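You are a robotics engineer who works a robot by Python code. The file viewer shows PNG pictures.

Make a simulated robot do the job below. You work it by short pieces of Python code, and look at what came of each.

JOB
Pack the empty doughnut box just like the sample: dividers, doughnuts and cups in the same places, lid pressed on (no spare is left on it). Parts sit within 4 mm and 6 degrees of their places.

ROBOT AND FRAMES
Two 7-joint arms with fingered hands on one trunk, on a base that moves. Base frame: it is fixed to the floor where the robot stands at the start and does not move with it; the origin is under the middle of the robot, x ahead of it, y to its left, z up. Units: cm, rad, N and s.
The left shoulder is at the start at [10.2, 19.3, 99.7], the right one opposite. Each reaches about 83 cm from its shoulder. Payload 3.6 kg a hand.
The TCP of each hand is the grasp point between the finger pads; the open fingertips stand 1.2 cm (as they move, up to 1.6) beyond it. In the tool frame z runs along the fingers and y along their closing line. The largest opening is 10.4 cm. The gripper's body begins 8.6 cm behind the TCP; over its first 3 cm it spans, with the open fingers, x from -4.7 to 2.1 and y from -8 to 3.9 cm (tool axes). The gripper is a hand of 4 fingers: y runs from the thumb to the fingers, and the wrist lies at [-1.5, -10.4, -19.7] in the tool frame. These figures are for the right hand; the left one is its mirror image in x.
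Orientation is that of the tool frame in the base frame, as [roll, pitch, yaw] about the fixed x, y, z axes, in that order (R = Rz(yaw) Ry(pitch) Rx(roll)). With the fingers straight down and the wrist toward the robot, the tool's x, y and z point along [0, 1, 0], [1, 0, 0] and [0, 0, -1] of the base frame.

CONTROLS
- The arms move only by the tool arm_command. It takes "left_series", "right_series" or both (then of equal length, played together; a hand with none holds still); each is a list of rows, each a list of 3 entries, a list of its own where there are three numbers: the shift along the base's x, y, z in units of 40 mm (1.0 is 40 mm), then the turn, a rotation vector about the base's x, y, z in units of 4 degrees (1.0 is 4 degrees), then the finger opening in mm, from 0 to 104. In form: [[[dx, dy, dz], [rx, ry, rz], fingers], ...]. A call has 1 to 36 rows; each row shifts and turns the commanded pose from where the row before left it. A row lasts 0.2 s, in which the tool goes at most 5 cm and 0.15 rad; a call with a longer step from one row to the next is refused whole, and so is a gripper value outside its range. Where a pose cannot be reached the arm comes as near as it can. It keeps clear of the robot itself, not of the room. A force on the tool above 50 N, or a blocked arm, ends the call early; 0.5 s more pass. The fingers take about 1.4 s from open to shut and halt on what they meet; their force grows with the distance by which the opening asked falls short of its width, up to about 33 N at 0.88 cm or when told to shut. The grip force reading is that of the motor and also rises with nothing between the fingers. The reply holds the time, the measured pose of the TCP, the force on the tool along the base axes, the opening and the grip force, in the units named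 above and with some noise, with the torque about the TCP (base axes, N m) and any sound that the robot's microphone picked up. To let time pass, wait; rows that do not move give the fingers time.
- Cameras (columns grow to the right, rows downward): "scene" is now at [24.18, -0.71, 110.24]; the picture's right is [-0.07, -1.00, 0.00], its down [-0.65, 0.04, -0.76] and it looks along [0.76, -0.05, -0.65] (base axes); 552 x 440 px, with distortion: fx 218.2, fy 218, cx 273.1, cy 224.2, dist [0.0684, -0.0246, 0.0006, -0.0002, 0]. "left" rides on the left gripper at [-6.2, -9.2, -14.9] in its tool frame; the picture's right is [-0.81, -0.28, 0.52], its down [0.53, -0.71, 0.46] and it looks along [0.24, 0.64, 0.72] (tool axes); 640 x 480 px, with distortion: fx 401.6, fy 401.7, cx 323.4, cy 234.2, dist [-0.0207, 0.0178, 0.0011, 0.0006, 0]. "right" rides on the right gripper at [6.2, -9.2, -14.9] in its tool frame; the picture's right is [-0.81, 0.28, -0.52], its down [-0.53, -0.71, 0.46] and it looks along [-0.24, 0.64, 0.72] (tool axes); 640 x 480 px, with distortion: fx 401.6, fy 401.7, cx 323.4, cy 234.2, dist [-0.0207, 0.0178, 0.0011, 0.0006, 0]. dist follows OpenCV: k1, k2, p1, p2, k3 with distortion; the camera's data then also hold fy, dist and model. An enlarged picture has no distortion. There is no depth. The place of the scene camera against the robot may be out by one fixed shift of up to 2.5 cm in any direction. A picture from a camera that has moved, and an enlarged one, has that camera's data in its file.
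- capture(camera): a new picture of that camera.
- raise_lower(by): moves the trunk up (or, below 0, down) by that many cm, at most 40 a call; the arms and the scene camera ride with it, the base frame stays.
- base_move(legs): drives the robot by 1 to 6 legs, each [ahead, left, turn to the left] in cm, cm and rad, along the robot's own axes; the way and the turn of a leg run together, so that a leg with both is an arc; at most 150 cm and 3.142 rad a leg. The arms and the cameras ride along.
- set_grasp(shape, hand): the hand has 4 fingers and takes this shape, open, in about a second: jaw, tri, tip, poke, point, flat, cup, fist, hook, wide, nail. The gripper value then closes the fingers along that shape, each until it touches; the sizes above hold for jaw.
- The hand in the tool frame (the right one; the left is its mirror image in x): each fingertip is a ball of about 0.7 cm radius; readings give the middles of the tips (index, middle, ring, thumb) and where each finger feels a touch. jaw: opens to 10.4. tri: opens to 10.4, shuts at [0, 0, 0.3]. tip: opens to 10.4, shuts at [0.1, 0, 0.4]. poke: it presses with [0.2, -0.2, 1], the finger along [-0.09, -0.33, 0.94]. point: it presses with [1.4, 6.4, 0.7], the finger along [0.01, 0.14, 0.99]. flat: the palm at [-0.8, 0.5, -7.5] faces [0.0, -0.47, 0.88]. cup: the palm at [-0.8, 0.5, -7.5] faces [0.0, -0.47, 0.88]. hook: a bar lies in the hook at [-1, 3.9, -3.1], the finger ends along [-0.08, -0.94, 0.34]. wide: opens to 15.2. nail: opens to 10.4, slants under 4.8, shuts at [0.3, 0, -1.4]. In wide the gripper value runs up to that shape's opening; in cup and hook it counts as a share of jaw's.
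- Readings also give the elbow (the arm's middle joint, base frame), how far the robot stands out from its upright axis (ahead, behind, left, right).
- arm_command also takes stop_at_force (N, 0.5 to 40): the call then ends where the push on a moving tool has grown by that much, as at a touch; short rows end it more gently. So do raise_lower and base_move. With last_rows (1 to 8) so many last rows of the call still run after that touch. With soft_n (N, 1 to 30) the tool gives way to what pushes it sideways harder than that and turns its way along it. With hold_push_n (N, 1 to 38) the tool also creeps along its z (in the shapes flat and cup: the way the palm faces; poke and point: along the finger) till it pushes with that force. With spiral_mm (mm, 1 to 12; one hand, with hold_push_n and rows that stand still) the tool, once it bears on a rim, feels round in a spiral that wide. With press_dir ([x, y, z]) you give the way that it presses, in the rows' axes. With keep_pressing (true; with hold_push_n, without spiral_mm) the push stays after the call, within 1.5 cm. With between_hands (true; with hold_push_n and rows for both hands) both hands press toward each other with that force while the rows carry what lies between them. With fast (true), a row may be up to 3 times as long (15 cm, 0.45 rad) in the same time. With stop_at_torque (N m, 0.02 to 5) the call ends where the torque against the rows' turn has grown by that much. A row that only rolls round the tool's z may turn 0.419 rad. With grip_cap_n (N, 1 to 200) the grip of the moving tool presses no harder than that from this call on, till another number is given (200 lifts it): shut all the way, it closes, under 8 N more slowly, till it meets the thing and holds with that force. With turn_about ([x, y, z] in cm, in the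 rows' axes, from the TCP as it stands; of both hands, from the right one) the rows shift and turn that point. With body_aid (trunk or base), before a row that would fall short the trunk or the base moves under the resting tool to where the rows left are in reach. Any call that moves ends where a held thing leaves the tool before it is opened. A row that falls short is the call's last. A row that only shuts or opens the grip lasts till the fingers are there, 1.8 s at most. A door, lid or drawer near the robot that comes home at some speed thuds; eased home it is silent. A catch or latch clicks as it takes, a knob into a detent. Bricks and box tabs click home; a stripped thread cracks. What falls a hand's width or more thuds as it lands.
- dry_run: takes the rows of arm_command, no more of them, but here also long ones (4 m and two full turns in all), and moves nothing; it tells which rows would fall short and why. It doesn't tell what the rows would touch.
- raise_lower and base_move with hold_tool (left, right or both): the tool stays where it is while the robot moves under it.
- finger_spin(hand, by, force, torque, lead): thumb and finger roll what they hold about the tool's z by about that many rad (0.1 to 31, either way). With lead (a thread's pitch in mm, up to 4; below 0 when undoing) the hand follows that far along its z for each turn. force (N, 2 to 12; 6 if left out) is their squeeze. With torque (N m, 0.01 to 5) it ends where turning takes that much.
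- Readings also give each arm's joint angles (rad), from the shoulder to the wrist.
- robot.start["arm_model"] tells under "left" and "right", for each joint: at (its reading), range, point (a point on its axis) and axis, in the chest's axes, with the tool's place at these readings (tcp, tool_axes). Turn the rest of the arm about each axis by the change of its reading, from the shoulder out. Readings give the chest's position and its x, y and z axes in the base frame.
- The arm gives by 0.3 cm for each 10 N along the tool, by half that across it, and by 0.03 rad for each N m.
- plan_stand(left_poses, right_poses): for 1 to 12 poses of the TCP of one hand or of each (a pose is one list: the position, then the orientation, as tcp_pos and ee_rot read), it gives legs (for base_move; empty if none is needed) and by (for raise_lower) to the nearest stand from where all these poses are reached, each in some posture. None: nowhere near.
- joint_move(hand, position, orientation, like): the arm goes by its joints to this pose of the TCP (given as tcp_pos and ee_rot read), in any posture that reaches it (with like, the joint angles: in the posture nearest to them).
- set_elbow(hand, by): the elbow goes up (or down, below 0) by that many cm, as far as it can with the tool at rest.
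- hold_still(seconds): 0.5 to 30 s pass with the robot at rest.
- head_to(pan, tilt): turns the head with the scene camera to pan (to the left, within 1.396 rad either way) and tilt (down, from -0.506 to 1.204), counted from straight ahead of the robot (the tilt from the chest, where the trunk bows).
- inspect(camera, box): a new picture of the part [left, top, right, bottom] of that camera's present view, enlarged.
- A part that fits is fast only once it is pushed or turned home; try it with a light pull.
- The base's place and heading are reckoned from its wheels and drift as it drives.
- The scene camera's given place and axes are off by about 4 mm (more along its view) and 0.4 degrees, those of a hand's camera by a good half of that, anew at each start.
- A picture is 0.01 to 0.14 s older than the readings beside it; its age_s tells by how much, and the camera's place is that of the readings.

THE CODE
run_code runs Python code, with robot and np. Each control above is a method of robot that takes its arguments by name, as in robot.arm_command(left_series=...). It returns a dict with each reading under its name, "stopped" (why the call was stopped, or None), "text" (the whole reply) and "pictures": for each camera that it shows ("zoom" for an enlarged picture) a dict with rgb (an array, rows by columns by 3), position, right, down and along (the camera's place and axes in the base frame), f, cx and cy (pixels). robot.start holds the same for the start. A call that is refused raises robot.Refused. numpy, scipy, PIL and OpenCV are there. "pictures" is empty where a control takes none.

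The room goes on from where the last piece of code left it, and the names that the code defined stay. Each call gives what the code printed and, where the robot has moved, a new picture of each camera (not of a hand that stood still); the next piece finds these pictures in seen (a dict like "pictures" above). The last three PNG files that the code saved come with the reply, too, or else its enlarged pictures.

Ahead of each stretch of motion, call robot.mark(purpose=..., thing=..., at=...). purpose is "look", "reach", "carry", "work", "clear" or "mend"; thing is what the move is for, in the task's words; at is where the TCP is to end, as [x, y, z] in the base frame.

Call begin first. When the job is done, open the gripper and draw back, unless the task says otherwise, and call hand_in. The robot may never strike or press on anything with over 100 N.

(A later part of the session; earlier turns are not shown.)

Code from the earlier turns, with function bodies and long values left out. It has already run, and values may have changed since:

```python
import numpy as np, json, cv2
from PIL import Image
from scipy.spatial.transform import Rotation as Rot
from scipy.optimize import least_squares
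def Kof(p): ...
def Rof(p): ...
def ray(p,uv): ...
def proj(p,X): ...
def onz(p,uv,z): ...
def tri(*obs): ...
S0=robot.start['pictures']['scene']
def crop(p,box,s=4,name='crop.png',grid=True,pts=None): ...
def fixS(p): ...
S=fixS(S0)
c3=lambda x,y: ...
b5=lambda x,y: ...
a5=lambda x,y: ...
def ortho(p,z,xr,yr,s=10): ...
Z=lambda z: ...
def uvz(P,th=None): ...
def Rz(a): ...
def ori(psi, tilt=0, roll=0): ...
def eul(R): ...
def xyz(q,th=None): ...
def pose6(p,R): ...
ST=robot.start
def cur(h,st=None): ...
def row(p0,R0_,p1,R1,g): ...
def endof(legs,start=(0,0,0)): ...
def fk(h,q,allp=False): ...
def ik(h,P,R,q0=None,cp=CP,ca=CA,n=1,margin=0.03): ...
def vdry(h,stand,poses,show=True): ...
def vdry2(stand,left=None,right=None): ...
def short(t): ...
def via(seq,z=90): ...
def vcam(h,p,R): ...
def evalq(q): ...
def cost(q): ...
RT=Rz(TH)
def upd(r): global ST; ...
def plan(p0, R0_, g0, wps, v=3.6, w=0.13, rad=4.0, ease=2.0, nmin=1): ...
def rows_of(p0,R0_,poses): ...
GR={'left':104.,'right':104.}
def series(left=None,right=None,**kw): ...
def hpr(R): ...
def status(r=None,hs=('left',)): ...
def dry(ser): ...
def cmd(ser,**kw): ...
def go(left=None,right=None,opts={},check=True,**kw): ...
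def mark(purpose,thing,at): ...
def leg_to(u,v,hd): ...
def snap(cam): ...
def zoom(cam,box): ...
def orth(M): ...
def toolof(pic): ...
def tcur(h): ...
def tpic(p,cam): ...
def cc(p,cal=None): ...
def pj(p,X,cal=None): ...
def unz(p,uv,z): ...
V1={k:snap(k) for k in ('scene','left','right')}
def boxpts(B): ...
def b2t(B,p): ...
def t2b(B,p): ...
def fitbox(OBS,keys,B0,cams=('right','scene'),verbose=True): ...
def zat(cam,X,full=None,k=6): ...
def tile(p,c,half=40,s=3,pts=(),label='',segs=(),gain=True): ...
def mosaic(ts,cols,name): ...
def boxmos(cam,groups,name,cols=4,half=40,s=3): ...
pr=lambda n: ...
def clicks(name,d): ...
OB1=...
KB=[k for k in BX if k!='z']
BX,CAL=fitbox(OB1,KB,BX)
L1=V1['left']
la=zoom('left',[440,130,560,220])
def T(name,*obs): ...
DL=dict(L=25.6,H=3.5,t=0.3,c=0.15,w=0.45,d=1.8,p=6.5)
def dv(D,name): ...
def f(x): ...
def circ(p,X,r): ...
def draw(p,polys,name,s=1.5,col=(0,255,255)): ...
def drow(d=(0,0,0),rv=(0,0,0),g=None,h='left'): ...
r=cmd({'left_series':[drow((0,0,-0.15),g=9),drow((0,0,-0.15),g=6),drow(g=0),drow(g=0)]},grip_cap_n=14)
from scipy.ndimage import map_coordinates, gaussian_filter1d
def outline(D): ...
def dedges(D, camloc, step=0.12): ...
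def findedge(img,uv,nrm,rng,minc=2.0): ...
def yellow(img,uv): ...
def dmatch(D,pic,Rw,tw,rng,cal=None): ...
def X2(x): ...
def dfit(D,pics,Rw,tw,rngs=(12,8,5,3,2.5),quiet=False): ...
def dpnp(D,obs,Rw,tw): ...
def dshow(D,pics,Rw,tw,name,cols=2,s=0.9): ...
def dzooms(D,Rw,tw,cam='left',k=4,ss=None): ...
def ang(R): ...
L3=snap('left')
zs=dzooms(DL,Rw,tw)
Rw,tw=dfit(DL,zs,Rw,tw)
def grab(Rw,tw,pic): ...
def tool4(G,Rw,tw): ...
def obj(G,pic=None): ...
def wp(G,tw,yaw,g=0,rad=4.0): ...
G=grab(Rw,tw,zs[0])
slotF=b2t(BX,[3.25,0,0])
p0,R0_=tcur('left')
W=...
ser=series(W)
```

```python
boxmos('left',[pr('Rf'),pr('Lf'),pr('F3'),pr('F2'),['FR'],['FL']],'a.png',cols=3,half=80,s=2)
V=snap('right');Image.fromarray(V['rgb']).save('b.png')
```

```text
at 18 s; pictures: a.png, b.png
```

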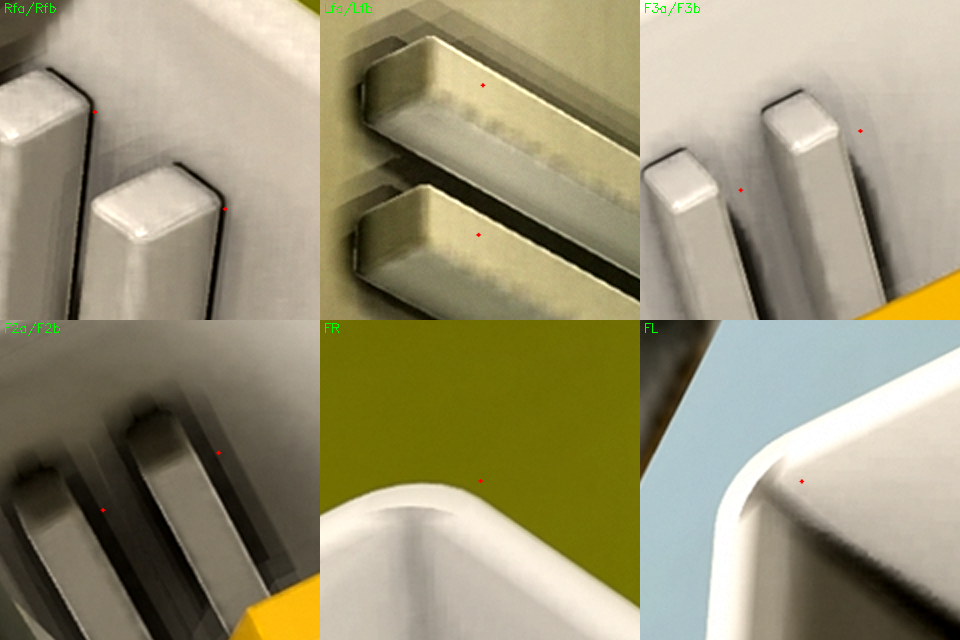

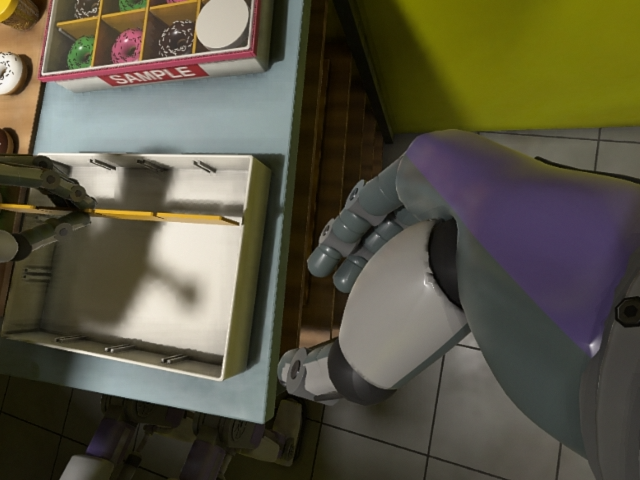

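```python
OBL=clicks('a.png',dict(Rfa=(30,107),Rfb=(157,202),Lfa=(399,81),Lfb=(391,231),F3a=(681,179),F3b=(801,120),F2a=(44,499),F2b=(159,441),FR=(421,482),FL=(730,476)))
SIG={'left':[.4]*3+[.3]*3,'right':[.3]*3+[.25]*3,'scene':[.5]*3+[.4]*3}
BX,CAL=fitbox(OB1+OBL,KB,BX,cams=('right','scene','left'))
def hp(img):
    g=cv2.cvtColor(np.ascontiguousarray(img),cv2.COLOR_RGB2GRAY).astype(np.float32);g=np.log(g+8)
    return cv2.GaussianBlur(g,(0,0),1.0)-cv2.GaussianBlur(g,(0,0),7)
def track(anch,cam,srch=22,half=17,thr=0.72,names=None):
    # anchors: (pic,name,uv); re-find them in new enlarged pictures
    full=snap(cam);P=boxpts(BX);out=[];zc={};H,W=full['rgb'].shape[:2]
    for p,n,uv in anch:
        if p['cam']!=cam or n in [o[1] for o in out] or (names and n[:2] not in names): continue
        u=pj(full,P[n])
        if not(3<u[0]<W-3 and 3<u[1]<H-3): continue
        if n[:2] not in zc: zc[n[:2]]=zat(cam,P[n],full)
        z=zc[n[:2]];c0=cc(p);c1=cc(z)
        hs=int(half*(1 if cam!='left' else 1.8))
        X=onz(c0,[uv,uv+[10,0],uv+[0,10]],P[n][2]);q=proj(c1,X)
        A=cv2.getAffineTransform(np.float32([uv,uv+[10,0],uv+[0,10]]),np.float32(q-q[0]+hs))
        tpl=cv2.warpAffine(hp(p['rgb']),A,(2*hs+1,2*hs+1),borderMode=cv2.BORDER_REPLICATE)
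        c=np.round(proj(c1,P[n])).astype(int);r=hs+srch
        win=cv2.warpAffine(hp(z['rgb']),np.float32([[1,0,r-c[0]],[0,1,r-c[1]]]),(2*r+1,2*r+1),borderMode=cv2.BORDER_REPLICATE)
        m=cv2.matchTemplate(win,tpl,cv2.TM_CCOEFF_NORMED);j,i=np.unravel_index(m.argmax(),m.shape)
        if m.max()<thr or not(0<i<2*srch and 0<j<2*srch): continue
        sub=lambda a,b,c_:0.5*(a-c_)/(a-2*b+c_)
        out.append((z,n,c+np.array([i-srch+sub(*m[j,i-1:i+2]),j-srch+sub(*m[j-1:j+2,i])])))
    return out
ANCH=OB1+OBL
for cam in ('right','scene'):
    o=track(ANCH,cam);P=boxpts(BX);print(cam,[(n,np.round(uv-pj(z,P[n]),1).tolist()) for z,n,uv in o])
```

```text
{'u': 61.709, 'v': -60.652, 'yaw': -1.243, 'z': 79.7, 'W': 19.789, 'L': 26.244, 'H': 4.727, 'hr': 3.721, 'pu': 6.499, 'pv': 6.508, 's': 0.698, 'iw': 0.458, 'il': 0.45} {'left': array([ 0.13 ,  0.082,  0.02 , -0.06 , -0.331,  0.202]), 'right': array([-0.047,  0.031, -0.094,  0.07 , -0.077,  0.038]), 'scene': array([-0.091, -0.081,  0.23 , -0.242, -0.148,  0.468])}
[('FL', 'r', [1.9, 0.1]), ('FR', 'r', [2.2, 1.2]), ('NR', 'r', [-1.2, -1.4]), ('F1a', 'r', [-0.2, -0.2]), ('F1b', 'r', [-0.3, 0.1]), ('F2a', 'r', [-1.0, -0.2]), ('F2b', 'r', [-0.7, -0.2]), ('F3a', 'r', [-0.3, -0.7]), ('F3b', 'r', [-0.7, -0.6]), ('N1a', 'r', [0.3, 0.6]), ('N1b', 'r', [-0.2, 0.3]), ('N2a', 'r', [0.0, -0.3]), ('N2b', 'r', [-0.0, 0.3]), ('N3a', 'r', [0.3, 0.9]), ('N3b', 'r', [0.2, 0.3]), ('Lfa', 'r', [-0.6, -0.4]), ('Lfb', 'r', [-0.6, -0.3]), ('Lna', 'r', [0.4, -0.0]), ('Lnb', 'r', [0.5, 0.8]), ('FL', 's', [0.1, 0.5]), ('FR', 's', [1.1, -0.6]), ('F1a', 's', [0.3, 0.1]), ('F1b', 's', [-0.2, 0.1]), ('F2a', 's', [0.3, -0.1]), ('F2b', 's', [-0.1, -0.1]), ('F3a', 's', [-0.7, 0.1]), ('F3b', 's', [-0.7, 0.1]), ('Rfa', 's', [0.3, 0.1]), ('Rfb', 's', [-0.2,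 -0.2]), ('Rna', 's', [0.2, 0.1]), ('Rnb', 's', [-0.5, -0.0]), ('Rfa', 'l', [-0.7, -0.7]), ('Rfb', 'l', [-0.1, 0.0]), ('Lfa', 'l', [-0.4, 0.4]), ('Lfb', 'l', [0.6, 0.3]), ('F3a', 'l', [0.8, 1.0]), ('F3b', 'l', [0.4, 1.1]), ('F2a', 'l', [-0.9, 0.1]), ('F2b', 'l', [-0.5, 0.6]), ('FR', 'l', [0.6, -1.3]), ('FL', 'l', [0.3, -1.4])]
right [('FR', [-6.1, -1.5]), ('NR', [-1.5, 1.7]), ('F1a', [-2.8, 0.3]), ('F1b', [-3.0, -0.2]), ('F2a', [-15.5, -3.3]), ('F3a', [-2.7, 0.6]), ('F3b', [-2.3, 0.5]), ('N1a', [-3.6, -0.4]), ('N1b', [-2.9, 0.0]), ('N2a', [-3.0, 0.7]), ('N2b', [-3.2, 0.0]), ('N3a', [-3.3, -0.6]), ('N3b', [-3.2, 0.1]), ('Lfb', [9.2, 2.8]), ('Lna', [-3.0, 0.2]), ('Lnb', [-2.6, -0.5])]
scene [('FL', [-1.6, -0.4]), ('Rfb', [-0.6, 0.2]), ('Rna', [-1.7, -0.1]), ('Rnb', [-0.9, 0.1])]
at 18 s; pictures: 410_zoom.png, 411_zoom.png, 412_zoom.png
```

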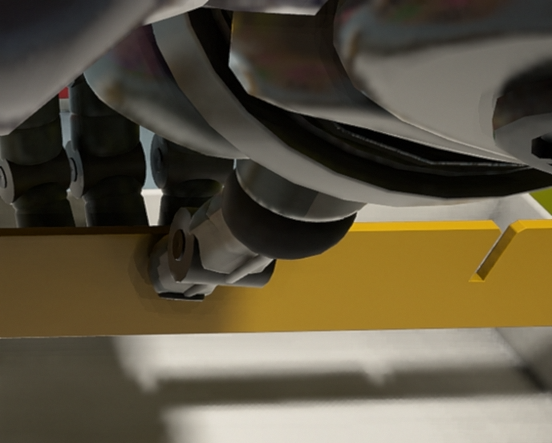

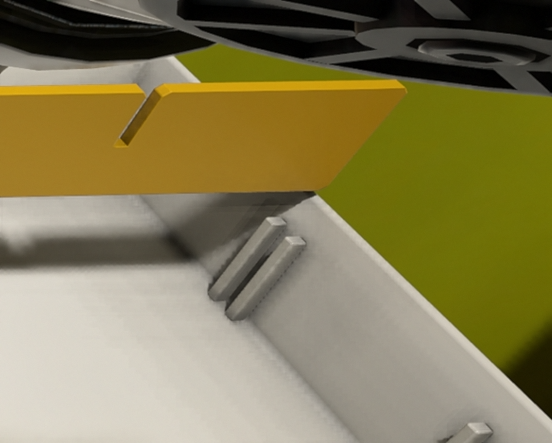

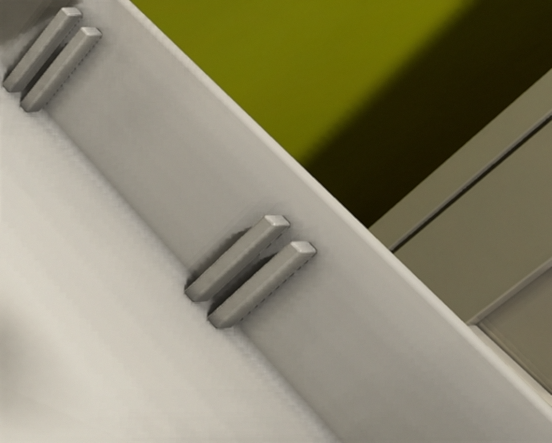

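```python
def relock(cams=('right','scene','left'),movebox=False,names=None,verbose=True):
    global BX
    obs={c:track(ANCH,c,names=names) for c in cams};sg={'left':[.25]*3+[.25]*3,'right':[.05]*3+[.05]*3,'scene':[.05]*3+[.05]*3}
    def un(x):
        cal=dict(CAL);B=dict(BX)
        for i,c in enumerate(cams): cal[c]=CAL[c]+x[3+6*i:9+6*i]
        if movebox: B['u']+=x[0];B['v']+=x[1];B['yaw']+=x[2]
        return B,cal
    allo=[o for c in cams for o in obs[c]]
    def f(x,use):
        B,cal=un(x);P=boxpts(B)
        return np.concatenate([(pj(z,P[n],cal)-uv)/(0.7 if len(n)==3 else 2.0) for z,n,uv in use]+[x[3+6*i:9+6*i]/sg[c] for i,c in enumerate(cams)]+[x[:3]*0.5])
    x=np.zeros(3+6*len(cams))
    for fs in (6,2):
        x=least_squares(f,x,args=(allo,),loss='cauchy',f_scale=fs).x
    B,cal=un(x);P=boxpts(B);use=[o for o in allo if np.linalg.norm(pj(o[0],P[o[1]],cal)-o[2])<(3.0 if o[0]['cam']!='left' else 4.5)]
    x=least_squares(f,x,args=(use,)).x;B,cal=un(x);CAL.update(cal);BX=B;P=boxpts(B)
    if verbose:
        for c in cams:
            e=[np.linalg.norm(pj(z,P[n])-uv) for z,n,uv in use if z['cam']==c]
            print(c,[n for z,n,uv in use if z['cam']==c],'of',len(obs[c]),'rms %.2f'%(np.sqrt(np.mean(np.square(e))) if e else -1),CAL[c])
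        if movebox: print('box moved',x[:3])
    return use
def inbox(Rw,tw,D,slot):
    # slot: (centre in box frame, yaw in box frame)
    Rb=Rz(np.radians(BX['yaw']+slot[1]));o=b2t(BX,[slot[0][0],slot[0][1],0]);o[2]=0
    R=Rb.T@Rw;t=Rb.T@(tw-o);e=[R@np.array([s*D['L']/2,0,0])+t for s in (1,-1)]
    print('along %.3f | across +end %.3f -end %.3f | z +end %.2f -end %.2f | yaw,pitch,tilt'%(t[0],e[0][1],e[1][1],e[0][2],e[1][2]),ang(R))
    return R,t
def measure(D,G,slot,cams=('right','scene','left'),show='a.png',movebox=False,lock=True):
    if lock: relock(cams,movebox)
    Rw,tw=obj(G);zs=dzooms(D,Rw,tw,'left')
    Rw,tw=obj(G,zs[0]);Rw,tw=dfit(D,zs,Rw,tw,rngs=(20,12,8,5,3,2.5),quiet=True);print('left only: ',end='');inbox(Rw,tw,D,slot)
    h=D['L']/2
    for c in cams:
        if c!='left': zs+=dzooms(D,Rw,tw,c,5,(h-2.5,-h+2.5))
    Rw,tw=dfit(D,zs,Rw,tw,rngs=(6,4,3,2.5));print('all: ',end='');inbox(Rw,tw,D,slot)
    if show: dshow(D,zs,Rw,tw,show,cols=3,s=0.65)
    return Rw,tw,grab(Rw,tw,zs[0])
SL=((3.25,0),-90)
Rw,tw,G=measure(DL,G,SL)
```

```text
right ['NR', 'F1a', 'F1b', 'F3a', 'F3b', 'N1a', 'N1b', 'N2a', 'N2b', 'N3a', 'N3b', 'Lna', 'Lnb'] of 16 rms 0.78 [-0.019  0.022 -0.108  0.071 -0.107  0.057]
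scene ['FL', 'Rfb', 'Rna', 'Rnb'] of 4 rms 0.64 [-0.077 -0.081  0.227 -0.24  -0.155  0.474]
left ['Rfa', 'Rfb', 'Lfa', 'Lfb', 'F3a', 'F3b', 'F2a', 'F2b', 'FR', 'FL'] of 10 rms 1.30 [ 0.131  0.063  0.026 -0.012 -0.328  0.202]
left only: along 0.157 | across +end 0.097 -end -0.194 | z +end 84.98 -end 85.58 | yaw,pitch,tilt [ 0.651  1.356 -3.657]
fit n 490 med 0.23 in<1 0.82 sd [0.005 0.004 0.006 0.041 0.043 0.036]
all: along 0.157 | across +end 0.088 -end -0.126 | z +end 84.98 -end 85.50 | yaw,pitch,tilt [ 0.479  1.158 -3.748]
at 18 s; pictures: a.png
```

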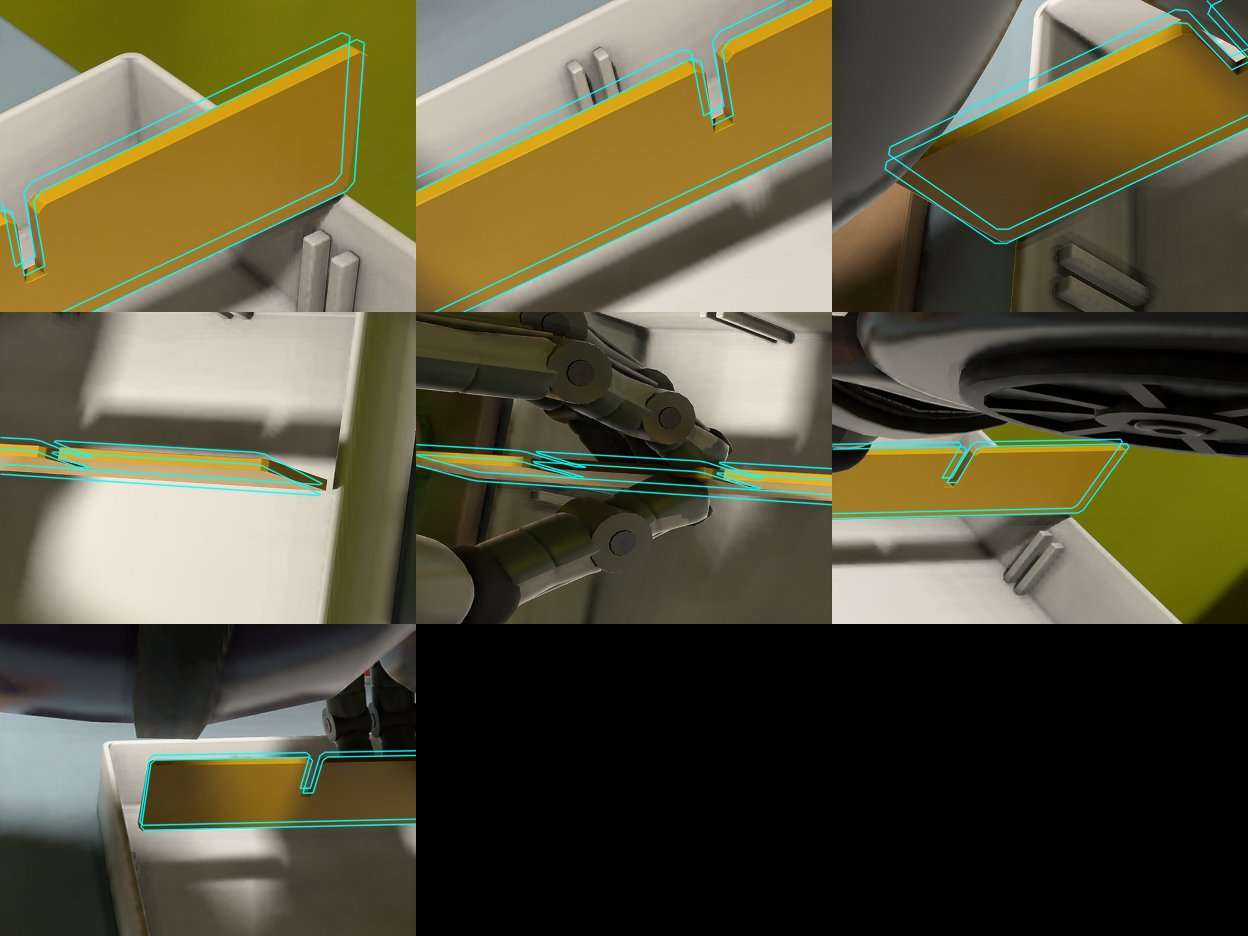

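```python
def ymap(p):
    if 'ym' not in p:
        c=cv2.GaussianBlur(p['rgb'].astype(np.float32),(0,0),0.8)
        y=(c[...,0]-c[...,2])/(c[...,0]+c[...,2]+12)*np.clip((c[...,0]-0.95*c[...,1])/(0.08*c[...,0]+1),0,1)
        p['ym']=np.clip(y,0.15,0.7)*200
    return p['ym']
def smatch(D,pic,Rw,tw,rng):
    c=cc(pic);loc=Rw.T@(c['position']-tw);P=outline(D);t=D['t'];fs=1 if loc[1]>0 else -1;A=[]
    for i in range(len(P)):
        a,b=P[i],P[(i+1)%len(P)];l=np.linalg.norm(b-a)
        if l<2.5: continue
        e=(b-a)/l;m=np.array([e[1],-e[0]])
        for k in np.linspace(0.4/l,1-0.4/l,int(l/0.15)):
            q=a+k*(b-a);f_=-fs if m@(loc[[0,2]]-q)>0 else fs
            A.append([[q[0],f_*t/2,q[1]],[e[0],0,e[1]],[m[0],0,m[1]]])
    A=np.array(A);pts=A[:,0];W=pts@Rw.T+tw;uv=proj(c,W);d=proj(c,W+0.05*A[:,1]@Rw.T)-uv;d/=np.linalg.norm(d,axis=1)[:,None];nrm=np.c_[d[:,1],-d[:,0]]
    nrm*=np.sign(((proj(c,W+0.05*A[:,2]@Rw.T)-uv)*nrm).sum(1))[:,None]
    H,Wd=pic['rgb'].shape[:2];m=(uv[:,0]>6)&(uv[:,0]<Wd-7)&(uv[:,1]>6)&(uv[:,1]<H-7)
    if m.sum()<3: return None
    pts,uv,nrm=pts[m],uv[m],nrm[m];o=np.arange(-rng,rng+.01,0.5);Q=uv[:,None]+o[None,:,None]*nrm[:,None]
    pr=map_coordinates(ymap(pic),[Q[...,1],Q[...,0]],order=1,mode='nearest');g=-gaussian_filter1d(pr,2.0,axis=1,order=1)*2
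    j=(g*np.exp(-0.5*(o/(1.5*rng))**2)).argmax(1);ok=g[np.arange(len(j)),j]>4
    if ok.sum()<3: return None
    return pts[ok],(uv+o[j][:,None]*nrm)[ok],nrm[ok]
def sfit(D,pics,Rw,tw,rngs=(45,30,16,8)):
    for rng in rngs:
        Ms=[(p,smatch(D,p,Rw,tw,rng)) for p in pics];Ms=[(p,m) for p,m in Ms if m is not None]
        def f(x):
            R,t=X2(x);R=R@Rw;t=t+tw
            return np.concatenate([((pj(p,m[0]@R.T+t)-m[1])*m[2]).sum(1) for p,m in Ms]+[x*1.0])
        s=least_squares(f,np.zeros(6),loss='cauchy',f_scale=rng/6);R,t=X2(s.x);Rw=R@Rw;tw=tw+t
    return Rw,tw
def measure(D,G,slot,cams=('right','scene','left'),show='a.png',movebox=False,lock=True,ss=None):
    global ZS
    if lock: relock(cams,movebox)
    Rw,tw=obj(G);zs=dzooms(D,Rw,tw,'left',ss=ss)
    Rw,tw=obj(G,zs[0]);Rw,tw=sfit(D,zs,Rw,tw);Rw,tw=dfit(D,zs,Rw,tw,rngs=(5,3,2.5),quiet=True);print('left only: ',end='');inbox(Rw,tw,D,slot)
    h=D['L']/2
    for c in cams:
        if c!='left': zs+=dzooms(D,Rw,tw,c,5,(h-2.5,-h+2.5))
    Rw,tw=sfit(D,zs,Rw,tw,rngs=(14,8));Rw,tw=dfit(D,zs,Rw,tw,rngs=(4,3,2.5));print('all: ',end='');inbox(Rw,tw,D,slot)
    if show: dshow(D,zs,Rw,tw,show,cols=3,s=0.65)
    ZS=zs
    return Rw,tw,grab(Rw,tw,zs[0])
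Rw,tw,G=measure(DL,G,SL,lock=False)
```

```text
left only: along 0.144 | across +end 0.224 -end 0.019 | z +end 84.80 -end 85.31 | yaw,pitch,tilt [0.46  1.142 0.977]
fit n 1024 med 0.21 in<1 0.95 sd [0.002 0.002 0.002 0.016 0.033 0.01 ]
all: along 0.145 | across +end 0.252 -end -0.013 | z +end 84.77 -end 85.36 | yaw,pitch,tilt [0.593 1.329 0.96 ]
at 18 s; pictures: a.png
```

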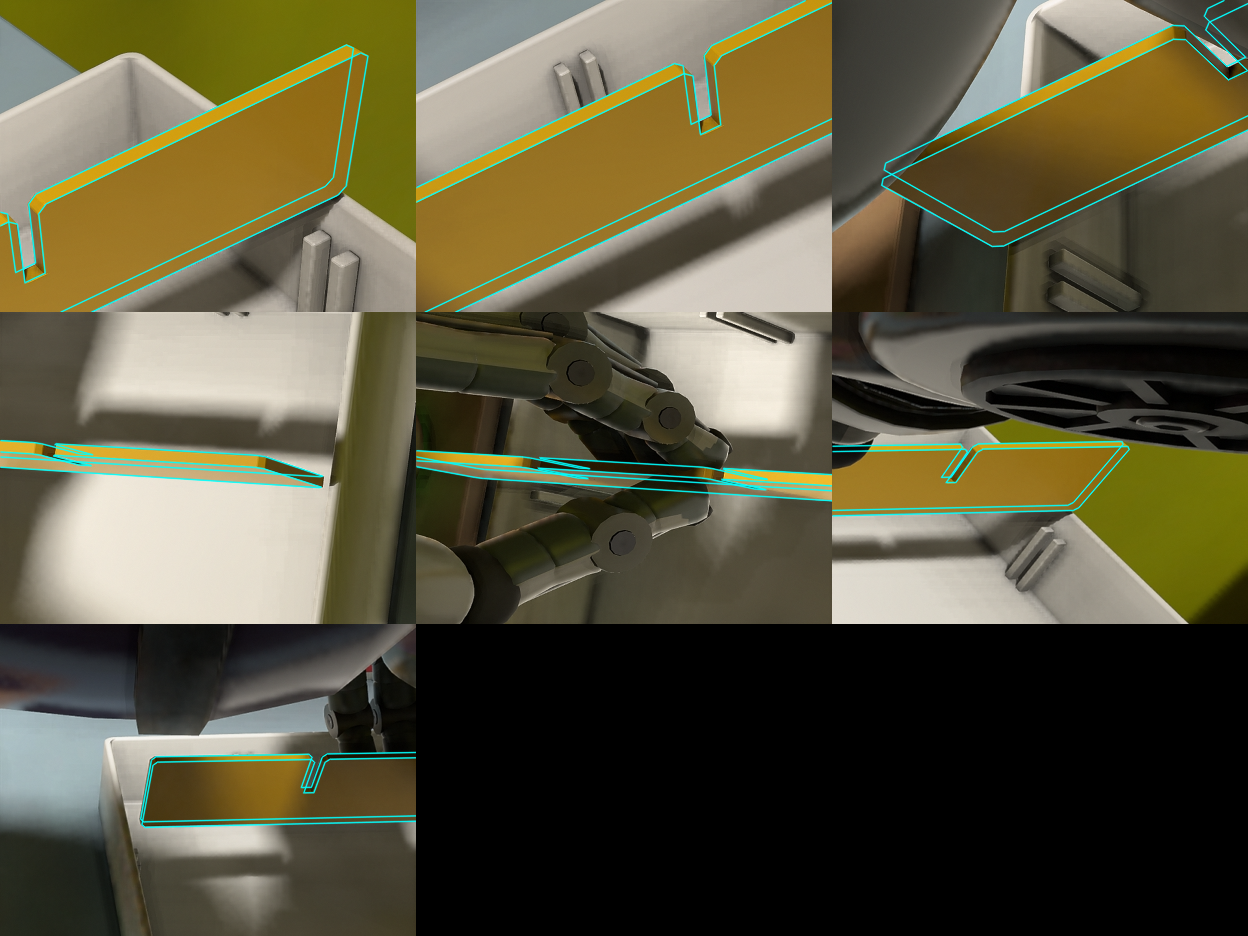

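```python
def target(slot,z,off=(0,0),pitch=0):
    Rb=Rz(np.radians(BX['yaw']+slot[1]));o=b2t(BX,[slot[0][0],slot[0][1],0]);o[2]=z
    return Rb@Rot.from_euler('y',pitch,degrees=True).as_matrix(),o+Rb@np.array([off[0],off[1],0])
def fine(G,slot,zs,g=0,opts={},v=0.45,**kw):
    W=[]
    for z in zs:
        p,R=tool4(G,*target(slot,z,**kw));W.append((p,R,g,0.3))
    return go(W,opts=opts,v=v,w=0.03,ease=1,check=False)
r=fine(G,SL,[84.75,83.7],opts=dict(stop_at_force=2.5))
Rw,tw,G=measure(DL,G,SL,movebox=True)
```

```text
>> left joints allow a turn about the tool's z of: [1.222, -1.396]
left t 18.8 p [ 64.818 -58.827  86.816] hd/tilt/roll [ -5.947   9.606 -12.796] F [-0.379  0.516  0.5  ] M [ 0.019 -0.005 -0.02 ] w 0.62 gf 14.0
right ['FL', 'FR', 'NR', 'F1a', 'F1b', 'F2a', 'F2b', 'F3a', 'F3b', 'N1a', 'N1b', 'N2a', 'N2b', 'N3a', 'N3b', 'Lna', 'Lnb'] of 18 rms 1.06 [-0.028  0.014 -0.121  0.061 -0.114  0.06 ]
scene ['Rna', 'Rnb'] of 3 rms 0.33 [-0.071 -0.081  0.223 -0.24  -0.161  0.474]
left ['Lfb', 'F3a', 'F3b', 'FR'] of 5 rms 0.77 [ 0.161  0.176  0.082  0.038 -0.412  0.282]
box moved [ 0.01  -0.011 -0.006]
left only: along 0.036 | across +end -0.083 -end 0.035 | z +end 83.81 -end 83.74 | yaw,pitch,tilt [-0.263 -0.159  0.181]
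fit n 878 med 0.2 in<1 0.89 sd [0.002 0.002 0.002 0.017 0.032 0.01 ]
all: along 0.042 | across +end -0.057 -end 0.024 | z +end 83.77 -end 83.76 | yaw,pitch,tilt [-0.182 -0.021  0.128]
at 19 s; pictures: scene, left, a.png
```

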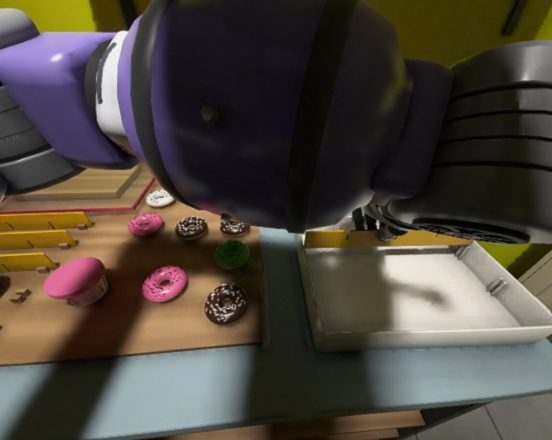

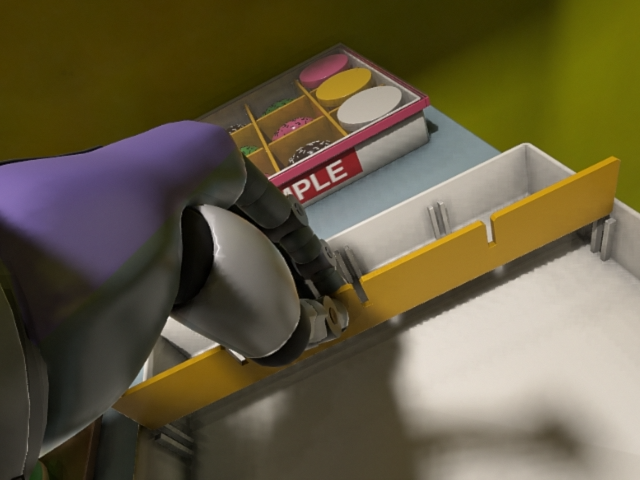

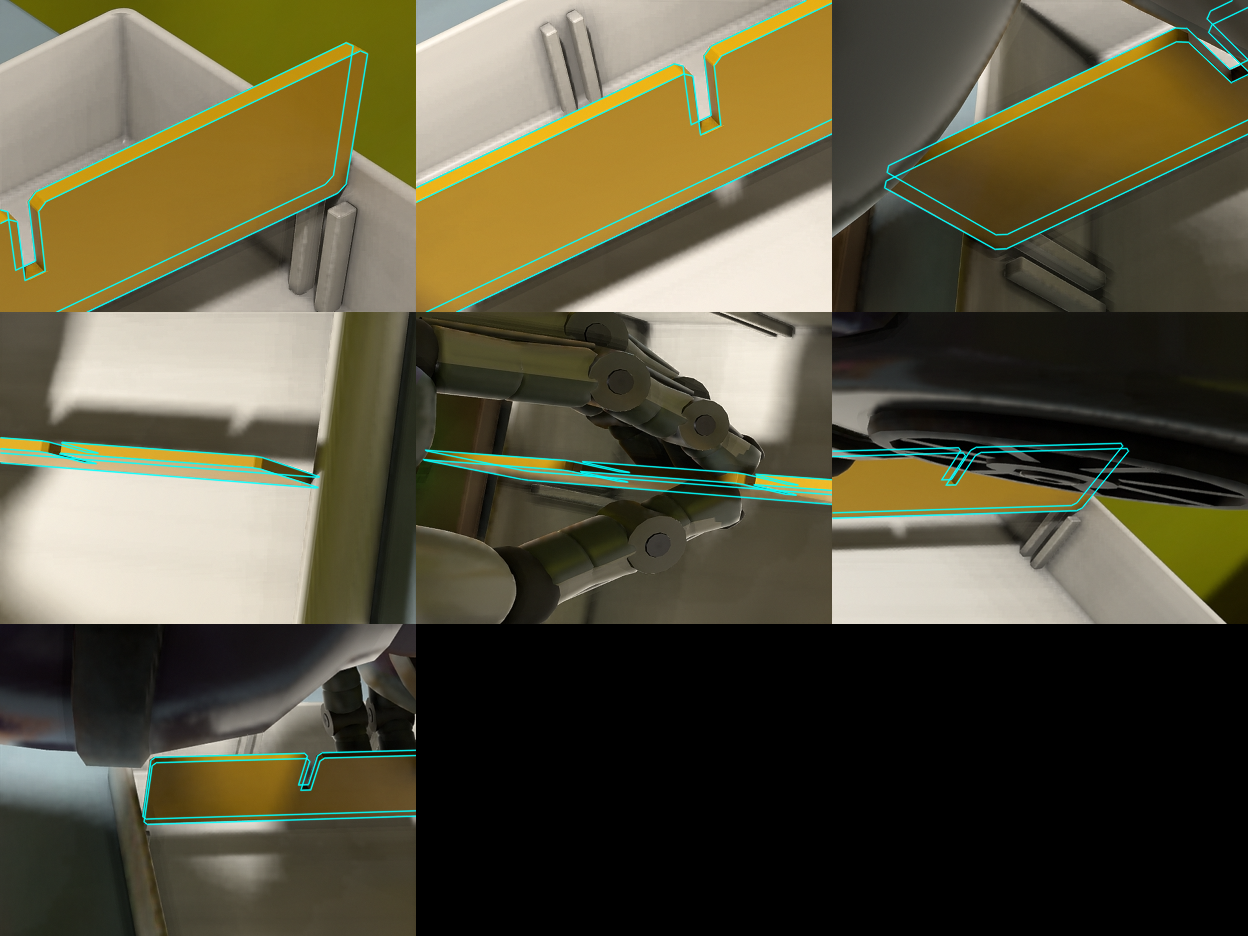

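```python
r=fine(G,SL,[83.6,82.8],opts=dict(stop_at_force=2.5),v=0.3)
Rw,tw,G=measure(DL,G,SL,movebox=True)
```

```text
>> left joints allow a turn about the tool's z of: [1.222, -1.396]
left t 20.0 p [ 64.817 -58.759  85.758] hd/tilt/roll [ -5.905   9.719 -12.8  ] F [-0.683 -0.231 -0.2  ] M [ 0.041 -0.001 -0.02 ] w 0.62 gf 14.4
right ['FL', 'NR', 'F1a', 'F1b', 'F2a', 'F2b', 'F3a', 'F3b', 'N1a', 'N1b', 'N2a', 'N2b', 'N3a', 'N3b', 'Lna', 'Lnb'] of 17 rms 0.83 [-0.026  0.017 -0.126  0.066 -0.118  0.066]
scene ['Rna', 'Rnb'] of 2 rms 0.35 [-0.072 -0.082  0.225 -0.241 -0.16   0.474]
left ['Rfb', 'F3a', 'F3b', 'FR'] of 4 rms 1.03 [ 0.075  0.178  0.052 -0.152 -0.47   0.272]
box moved [-0.01   0.006  0.017]
left only: along -0.055 | across +end 0.006 -end 0.075 | z +end 82.80 -end 82.77 | yaw,pitch,tilt [-0.154 -0.05   0.371]
fit n 700 med 0.24 in<1 0.82 sd [0.003 0.003 0.003 0.021 0.031 0.013]
all: along -0.048 | across +end 0.022 -end 0.057 | z +end 82.78 -end 82.80 | yaw,pitch,tilt [-0.079  0.044  0.351]
at 20 s; pictures: scene, left, a.png
```

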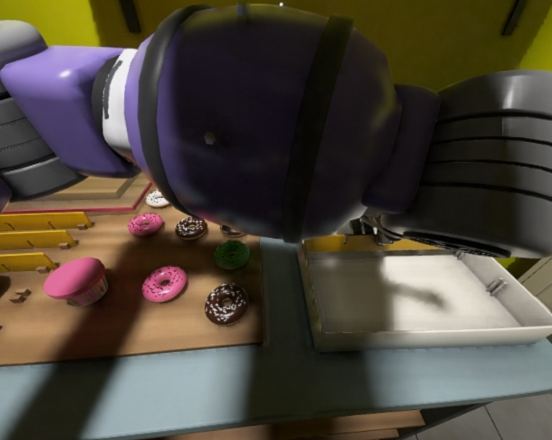

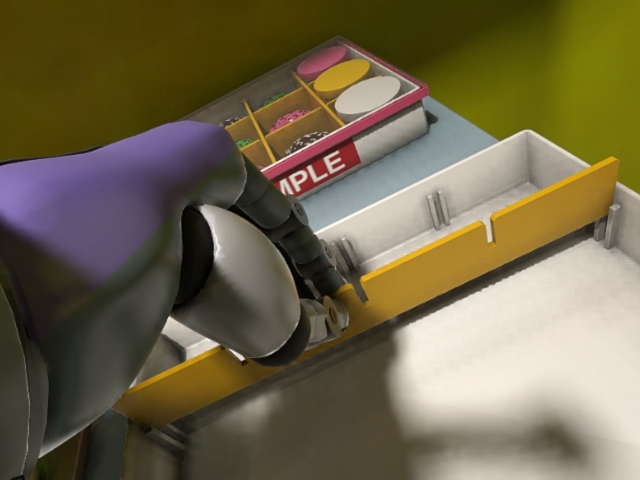

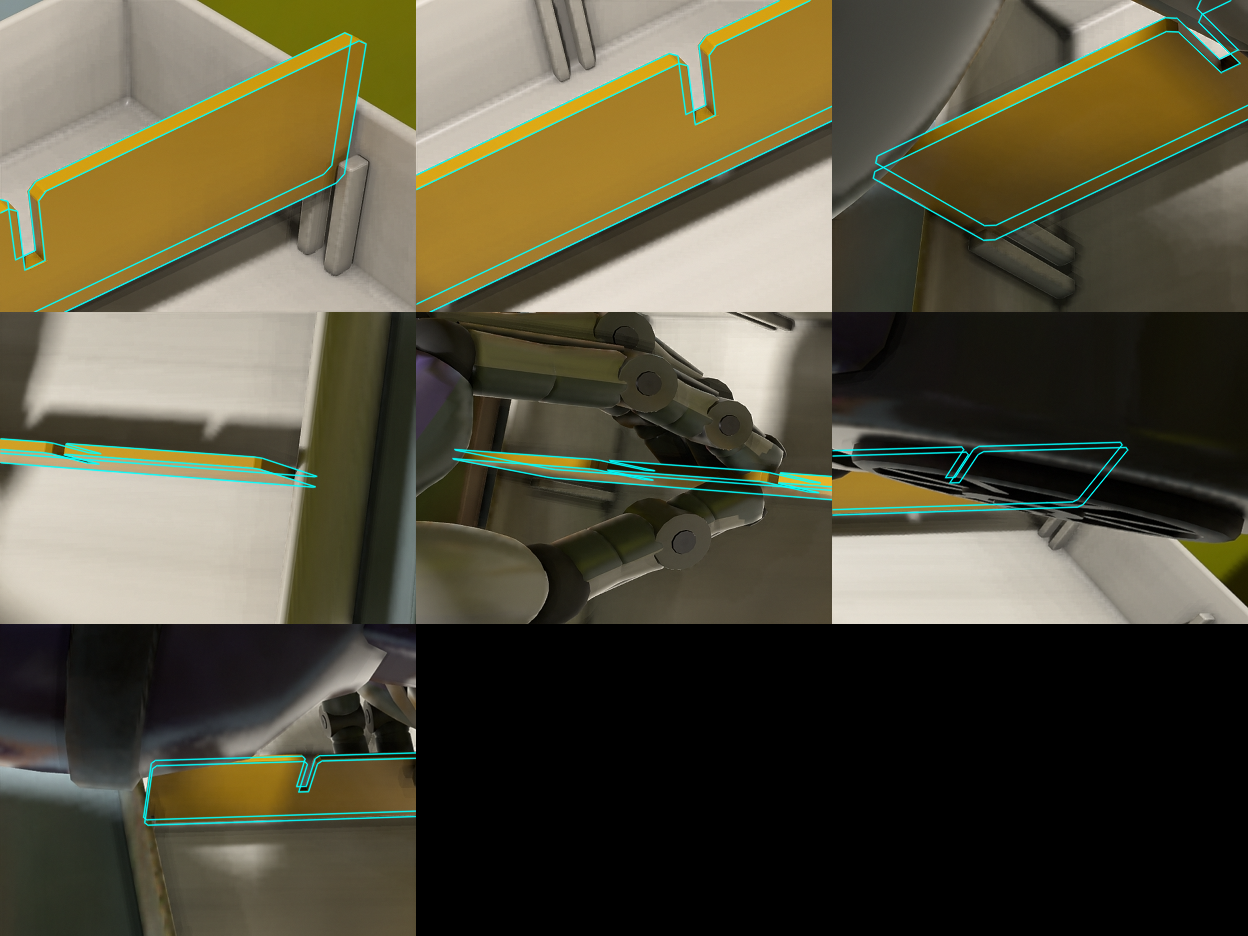

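```python
r=fine(G,SL,[80.15],opts=dict(stop_at_force=4),v=0.45)
Rw,tw,G=measure(DL,G,SL,cams=('right','left'),movebox=True)
```

```text
STOPPED stopped in row 7 (left hand): the force on the tool changed by as much as was asked; the commanded pose now lies on the row's line, as far along as the tool got
>> left joints allow a turn about the tool's z of: [1.222, -1.396] | stopped in row 7 (left hand): the force on the tool changed by as much as was asked; the commanded pose now lies on the row's line, as far along as the tool got
left t 22.1 p [ 64.686 -58.68   83.547] hd/tilt/roll [ -5.873   9.059 -12.843] F [-0.045  0.219  0.3  ] M [ 0.024 -0.027  0.02 ] w 0.63 gf 13.8
right ['FL', 'NR', 'F1a', 'F1b', 'F2a', 'F2b', 'F3a', 'F3b', 'N1a', 'N1b', 'N2a', 'N2b', 'N3a', 'N3b', 'Lna', 'Lnb'] of 17 rms 0.72 [-0.028  0.02  -0.133  0.071 -0.122  0.069]
left ['Rfb', 'F3a', 'F3b', 'FR'] of 4 rms 0.65 [ 0.112  0.249  0.244 -0.242 -0.506  0.284]
box moved [-0.008  0.07   0.066]
left only: along -0.010 | across +end 0.175 -end 0.339 | z +end 80.13 -end 80.00 | yaw,pitch,tilt [-0.367 -0.31  -0.766]
fit n 405 med 0.57 in<1 0.79 sd [0.005 0.009 0.007 0.041 0.063 0.032]
all: along -0.268 | across +end -0.093 -end 0.519 | z +end 80.50 -end 79.83 | yaw,pitch,tilt [-1.372 -1.499 -0.03 ]
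at 22 s; pictures: scene, left, a.png
```

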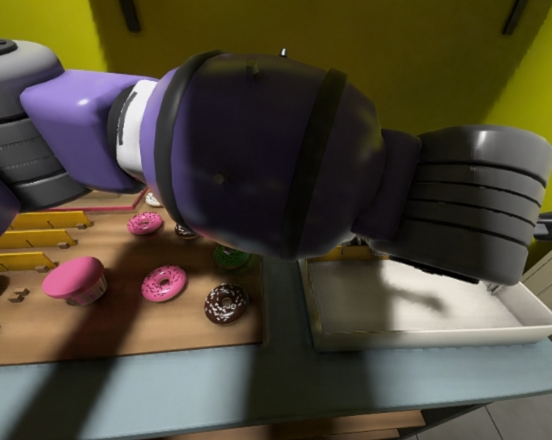

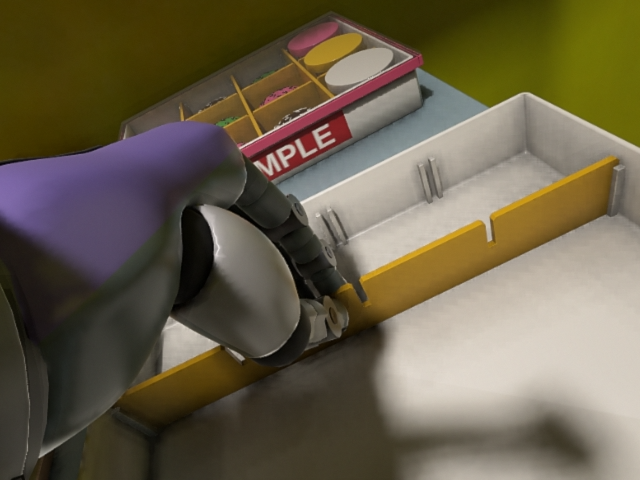

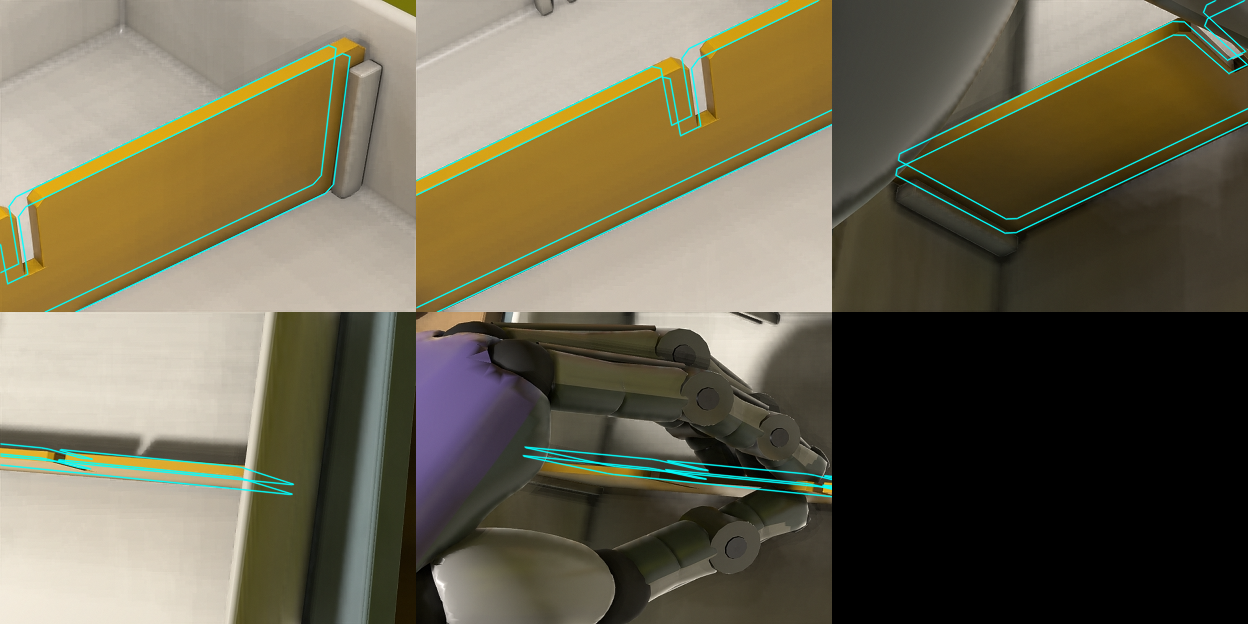

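```python
CAL['left']=np.array([0.12,0.1,0.03,-0.08,-0.33,0.2])
print('table far-left',unz(L1,(547,127),80.3),'board',unz(la,(555,74),80.9))
print('table far edge',unz(V1['scene'],[(262,160),(130,162)],80.2))
print('far div',unz(V1['scene'],[(149,152),(247,151.5)],84.3), 'bracket',[ (lambda o,v:o+v*(106-o[0])/v[0])(cc(V1['scene'])['position'],ray(cc(V1['scene']),uv)) for uv in [(134,31),(126,0)]])
print('bracket tri',tri((cc(V1['scene']),(134,31)),(dict(tpic(S0,'scene'),position=uvz(S['position'])+[0,-1.25,0.2]),(209,33))))
p0,R0_=tcur('left')
Rf=ori(-1,13,-10)
W=[(p0+[0,0,4.5],R0_,18,2.0),((80,-38,90),ori(-2,12,-10),20,10),((96,-24.5,89),Rf,20),((101.0,-24.0,87.2),Rf,20)]
ser=series(W+[((102.2,-24,83.9),Rf,14)]);print(len(ser['left_series']),dry(ser))
```

```text
table far-left [105.561  14.257  80.3  ] board [103.295  12.662  80.9  ]
table far edge [[105.385 -42.909  80.2  ]
 [105.252  -5.475  80.2  ]]
far div [[102.14  -13.042  84.3  ]
 [101.83  -38.765  84.3  ]] bracket [array([106.   , -17.323, 108.026]), array([106.   , -17.571, 112.547])]
bracket tri (array([106.376, -17.181, 107.996]), array([0.03, 0.03]))
19 every row is in reach
at 22 s; pictures: scene
```

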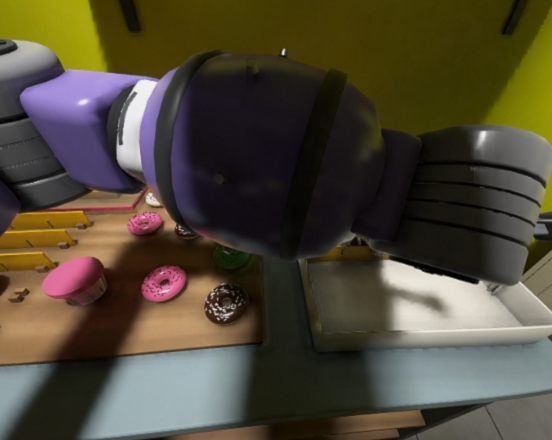

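```python
def release_then(W,g,nopen=1,**kw):
    ser=series(W,**kw);ser['left_series']=[drow(g=g)]*nopen+ser['left_series']
    for rw in ser['left_series'][nopen:]: rw[2]=max(rw[2],g) if W[-1][2]>=g else rw[2]
    return ser
mark('clear','long divider',p0+[0,0,4.5])
r=cmd({'left_series':[drow(g=18)]});GR['left']=18
mark('reach','far long divider',[102,-24.2,83.9])
W=[(p0+[0,0,5.0],R0_,18,2.5),((80,-38,90),ori(-2,12,-10),20,10),((96,-24.5,89),Rf,20),((101.2,-24.2,86.9),Rf,20)]
go(W)
```

```text
>> left joints allow a turn about the tool's z of: [0.349, -0.698]
left t 27.7 p [101.403 -24.217  86.856] hd/tilt/roll [ -0.908  12.585 -10.263] F [ 0.078  0.29  -0.3  ] M [-0.041  0.001 -0.02 ] w 1.83 gf 0.0
at 28 s; pictures: scene, left
```

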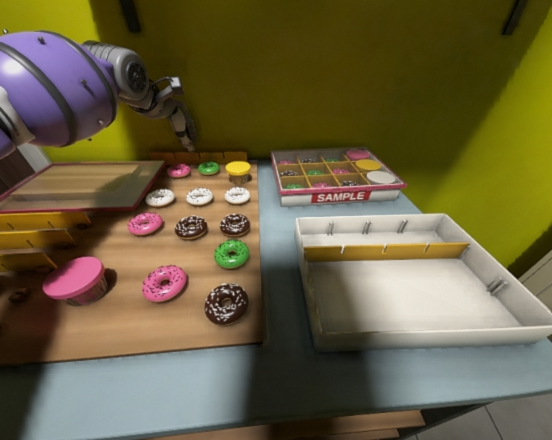

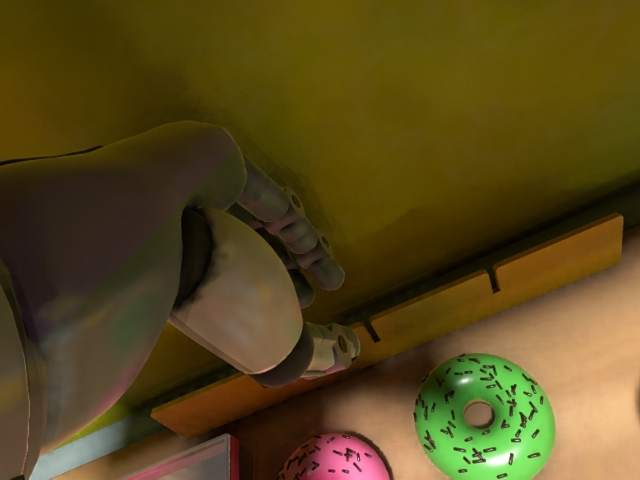

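```python
L4=snap('left')
Rw,tw=dpnp(DL,[(L4,dv(DL,'+T'),(620,217)),(L4,dv(DL,'+Bc'),(621,261)),(L4,dv(DL,'-Tc'),(151,414)),(L4,dv(DL,'-B'),(188,437)),(L4,dv(DL,'+3B'),(500,290)),(L4,dv(DL,'+2B'),(381,340))],Rz(np.radians(-91)),np.array([102,-25.9,81.0]))
print(ang(Rw),tw)
zs=dzooms(DL,Rw,tw);Rw,tw=dfit(DL,zs,Rw,tw);print(ang(Rw),tw,'top',tw+Rw@[0,0,3.4]);dshow(DL,zs+[L4],Rw,tw,'a.png')
gz=zoom('left',[395,340,580,479])
```

```text
pnp [ 0.1 -0.6 -0.4  0.7 -0.7  0.2  0.9 -0.1  0.5  0.4 -0.4 -0.5]
[-90.992   0.167  -0.528] [101.891 -25.579  80.969]
fit n 549 med 0.06 in<1 0.95 sd [0.002 0.003 0.004 0.026 0.032 0.02 ]
[-90.842  -0.13   -0.199] [101.85  -25.572  80.979] top [101.862 -25.564  84.379]
at 28 s; pictures: a.png
```

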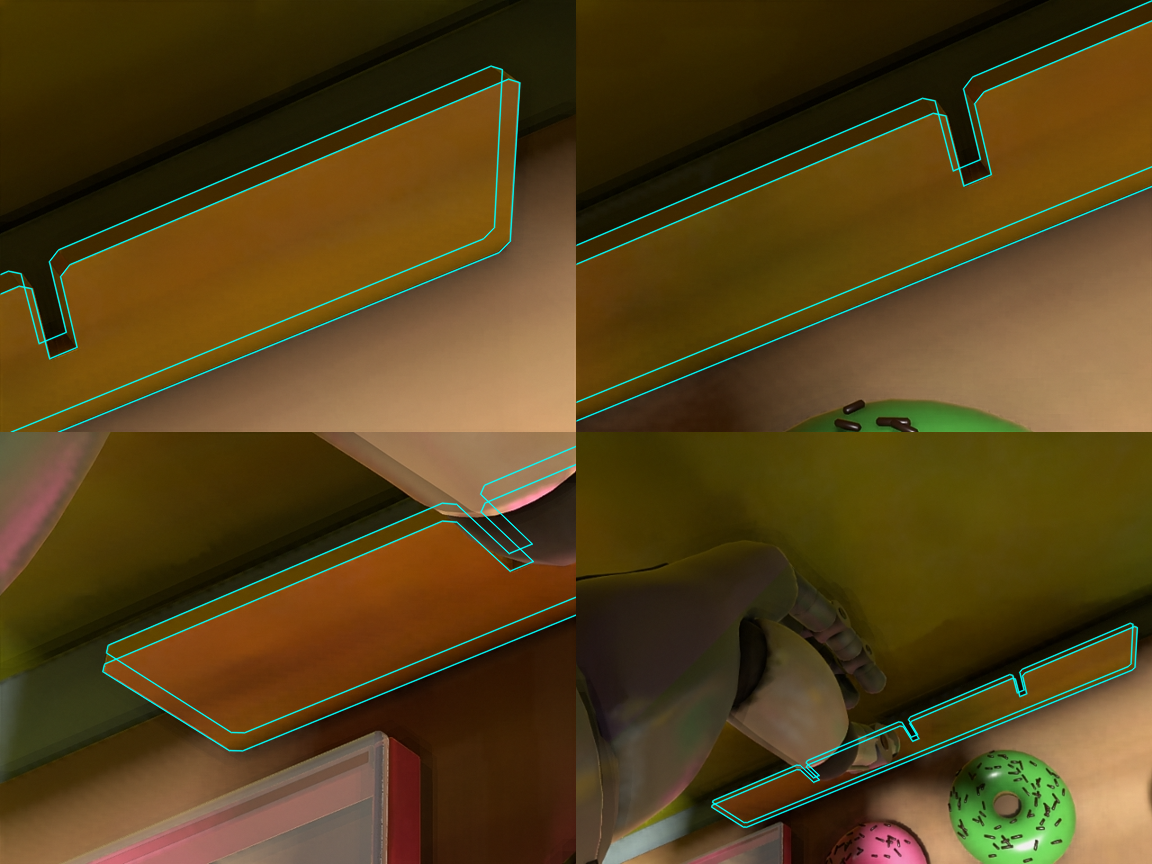

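```python
Rf=ori(-5.0,11.5,-12.3)
go([((101.65,-23.7,85.6),Rf,17,1.0),((101.65,-23.7,83.85),Rf,14)],opts=dict(stop_at_force=3),v=0.6,w=0.04,ease=1)
lh=zoom('left',[260,230,420,350])
```

```text
>> left joints allow a turn about the tool's z of: [0.175, -0.698]
left t 29.4 p [101.569 -23.862  83.91 ] hd/tilt/roll [ -4.804  12.022 -12.316] F [-0.148 -0.167 -0.4  ] M [0.046 0.019 0.   ] w 1.47 gf 0.1
at 29 s; pictures: scene, left, 603_zoom.png
```

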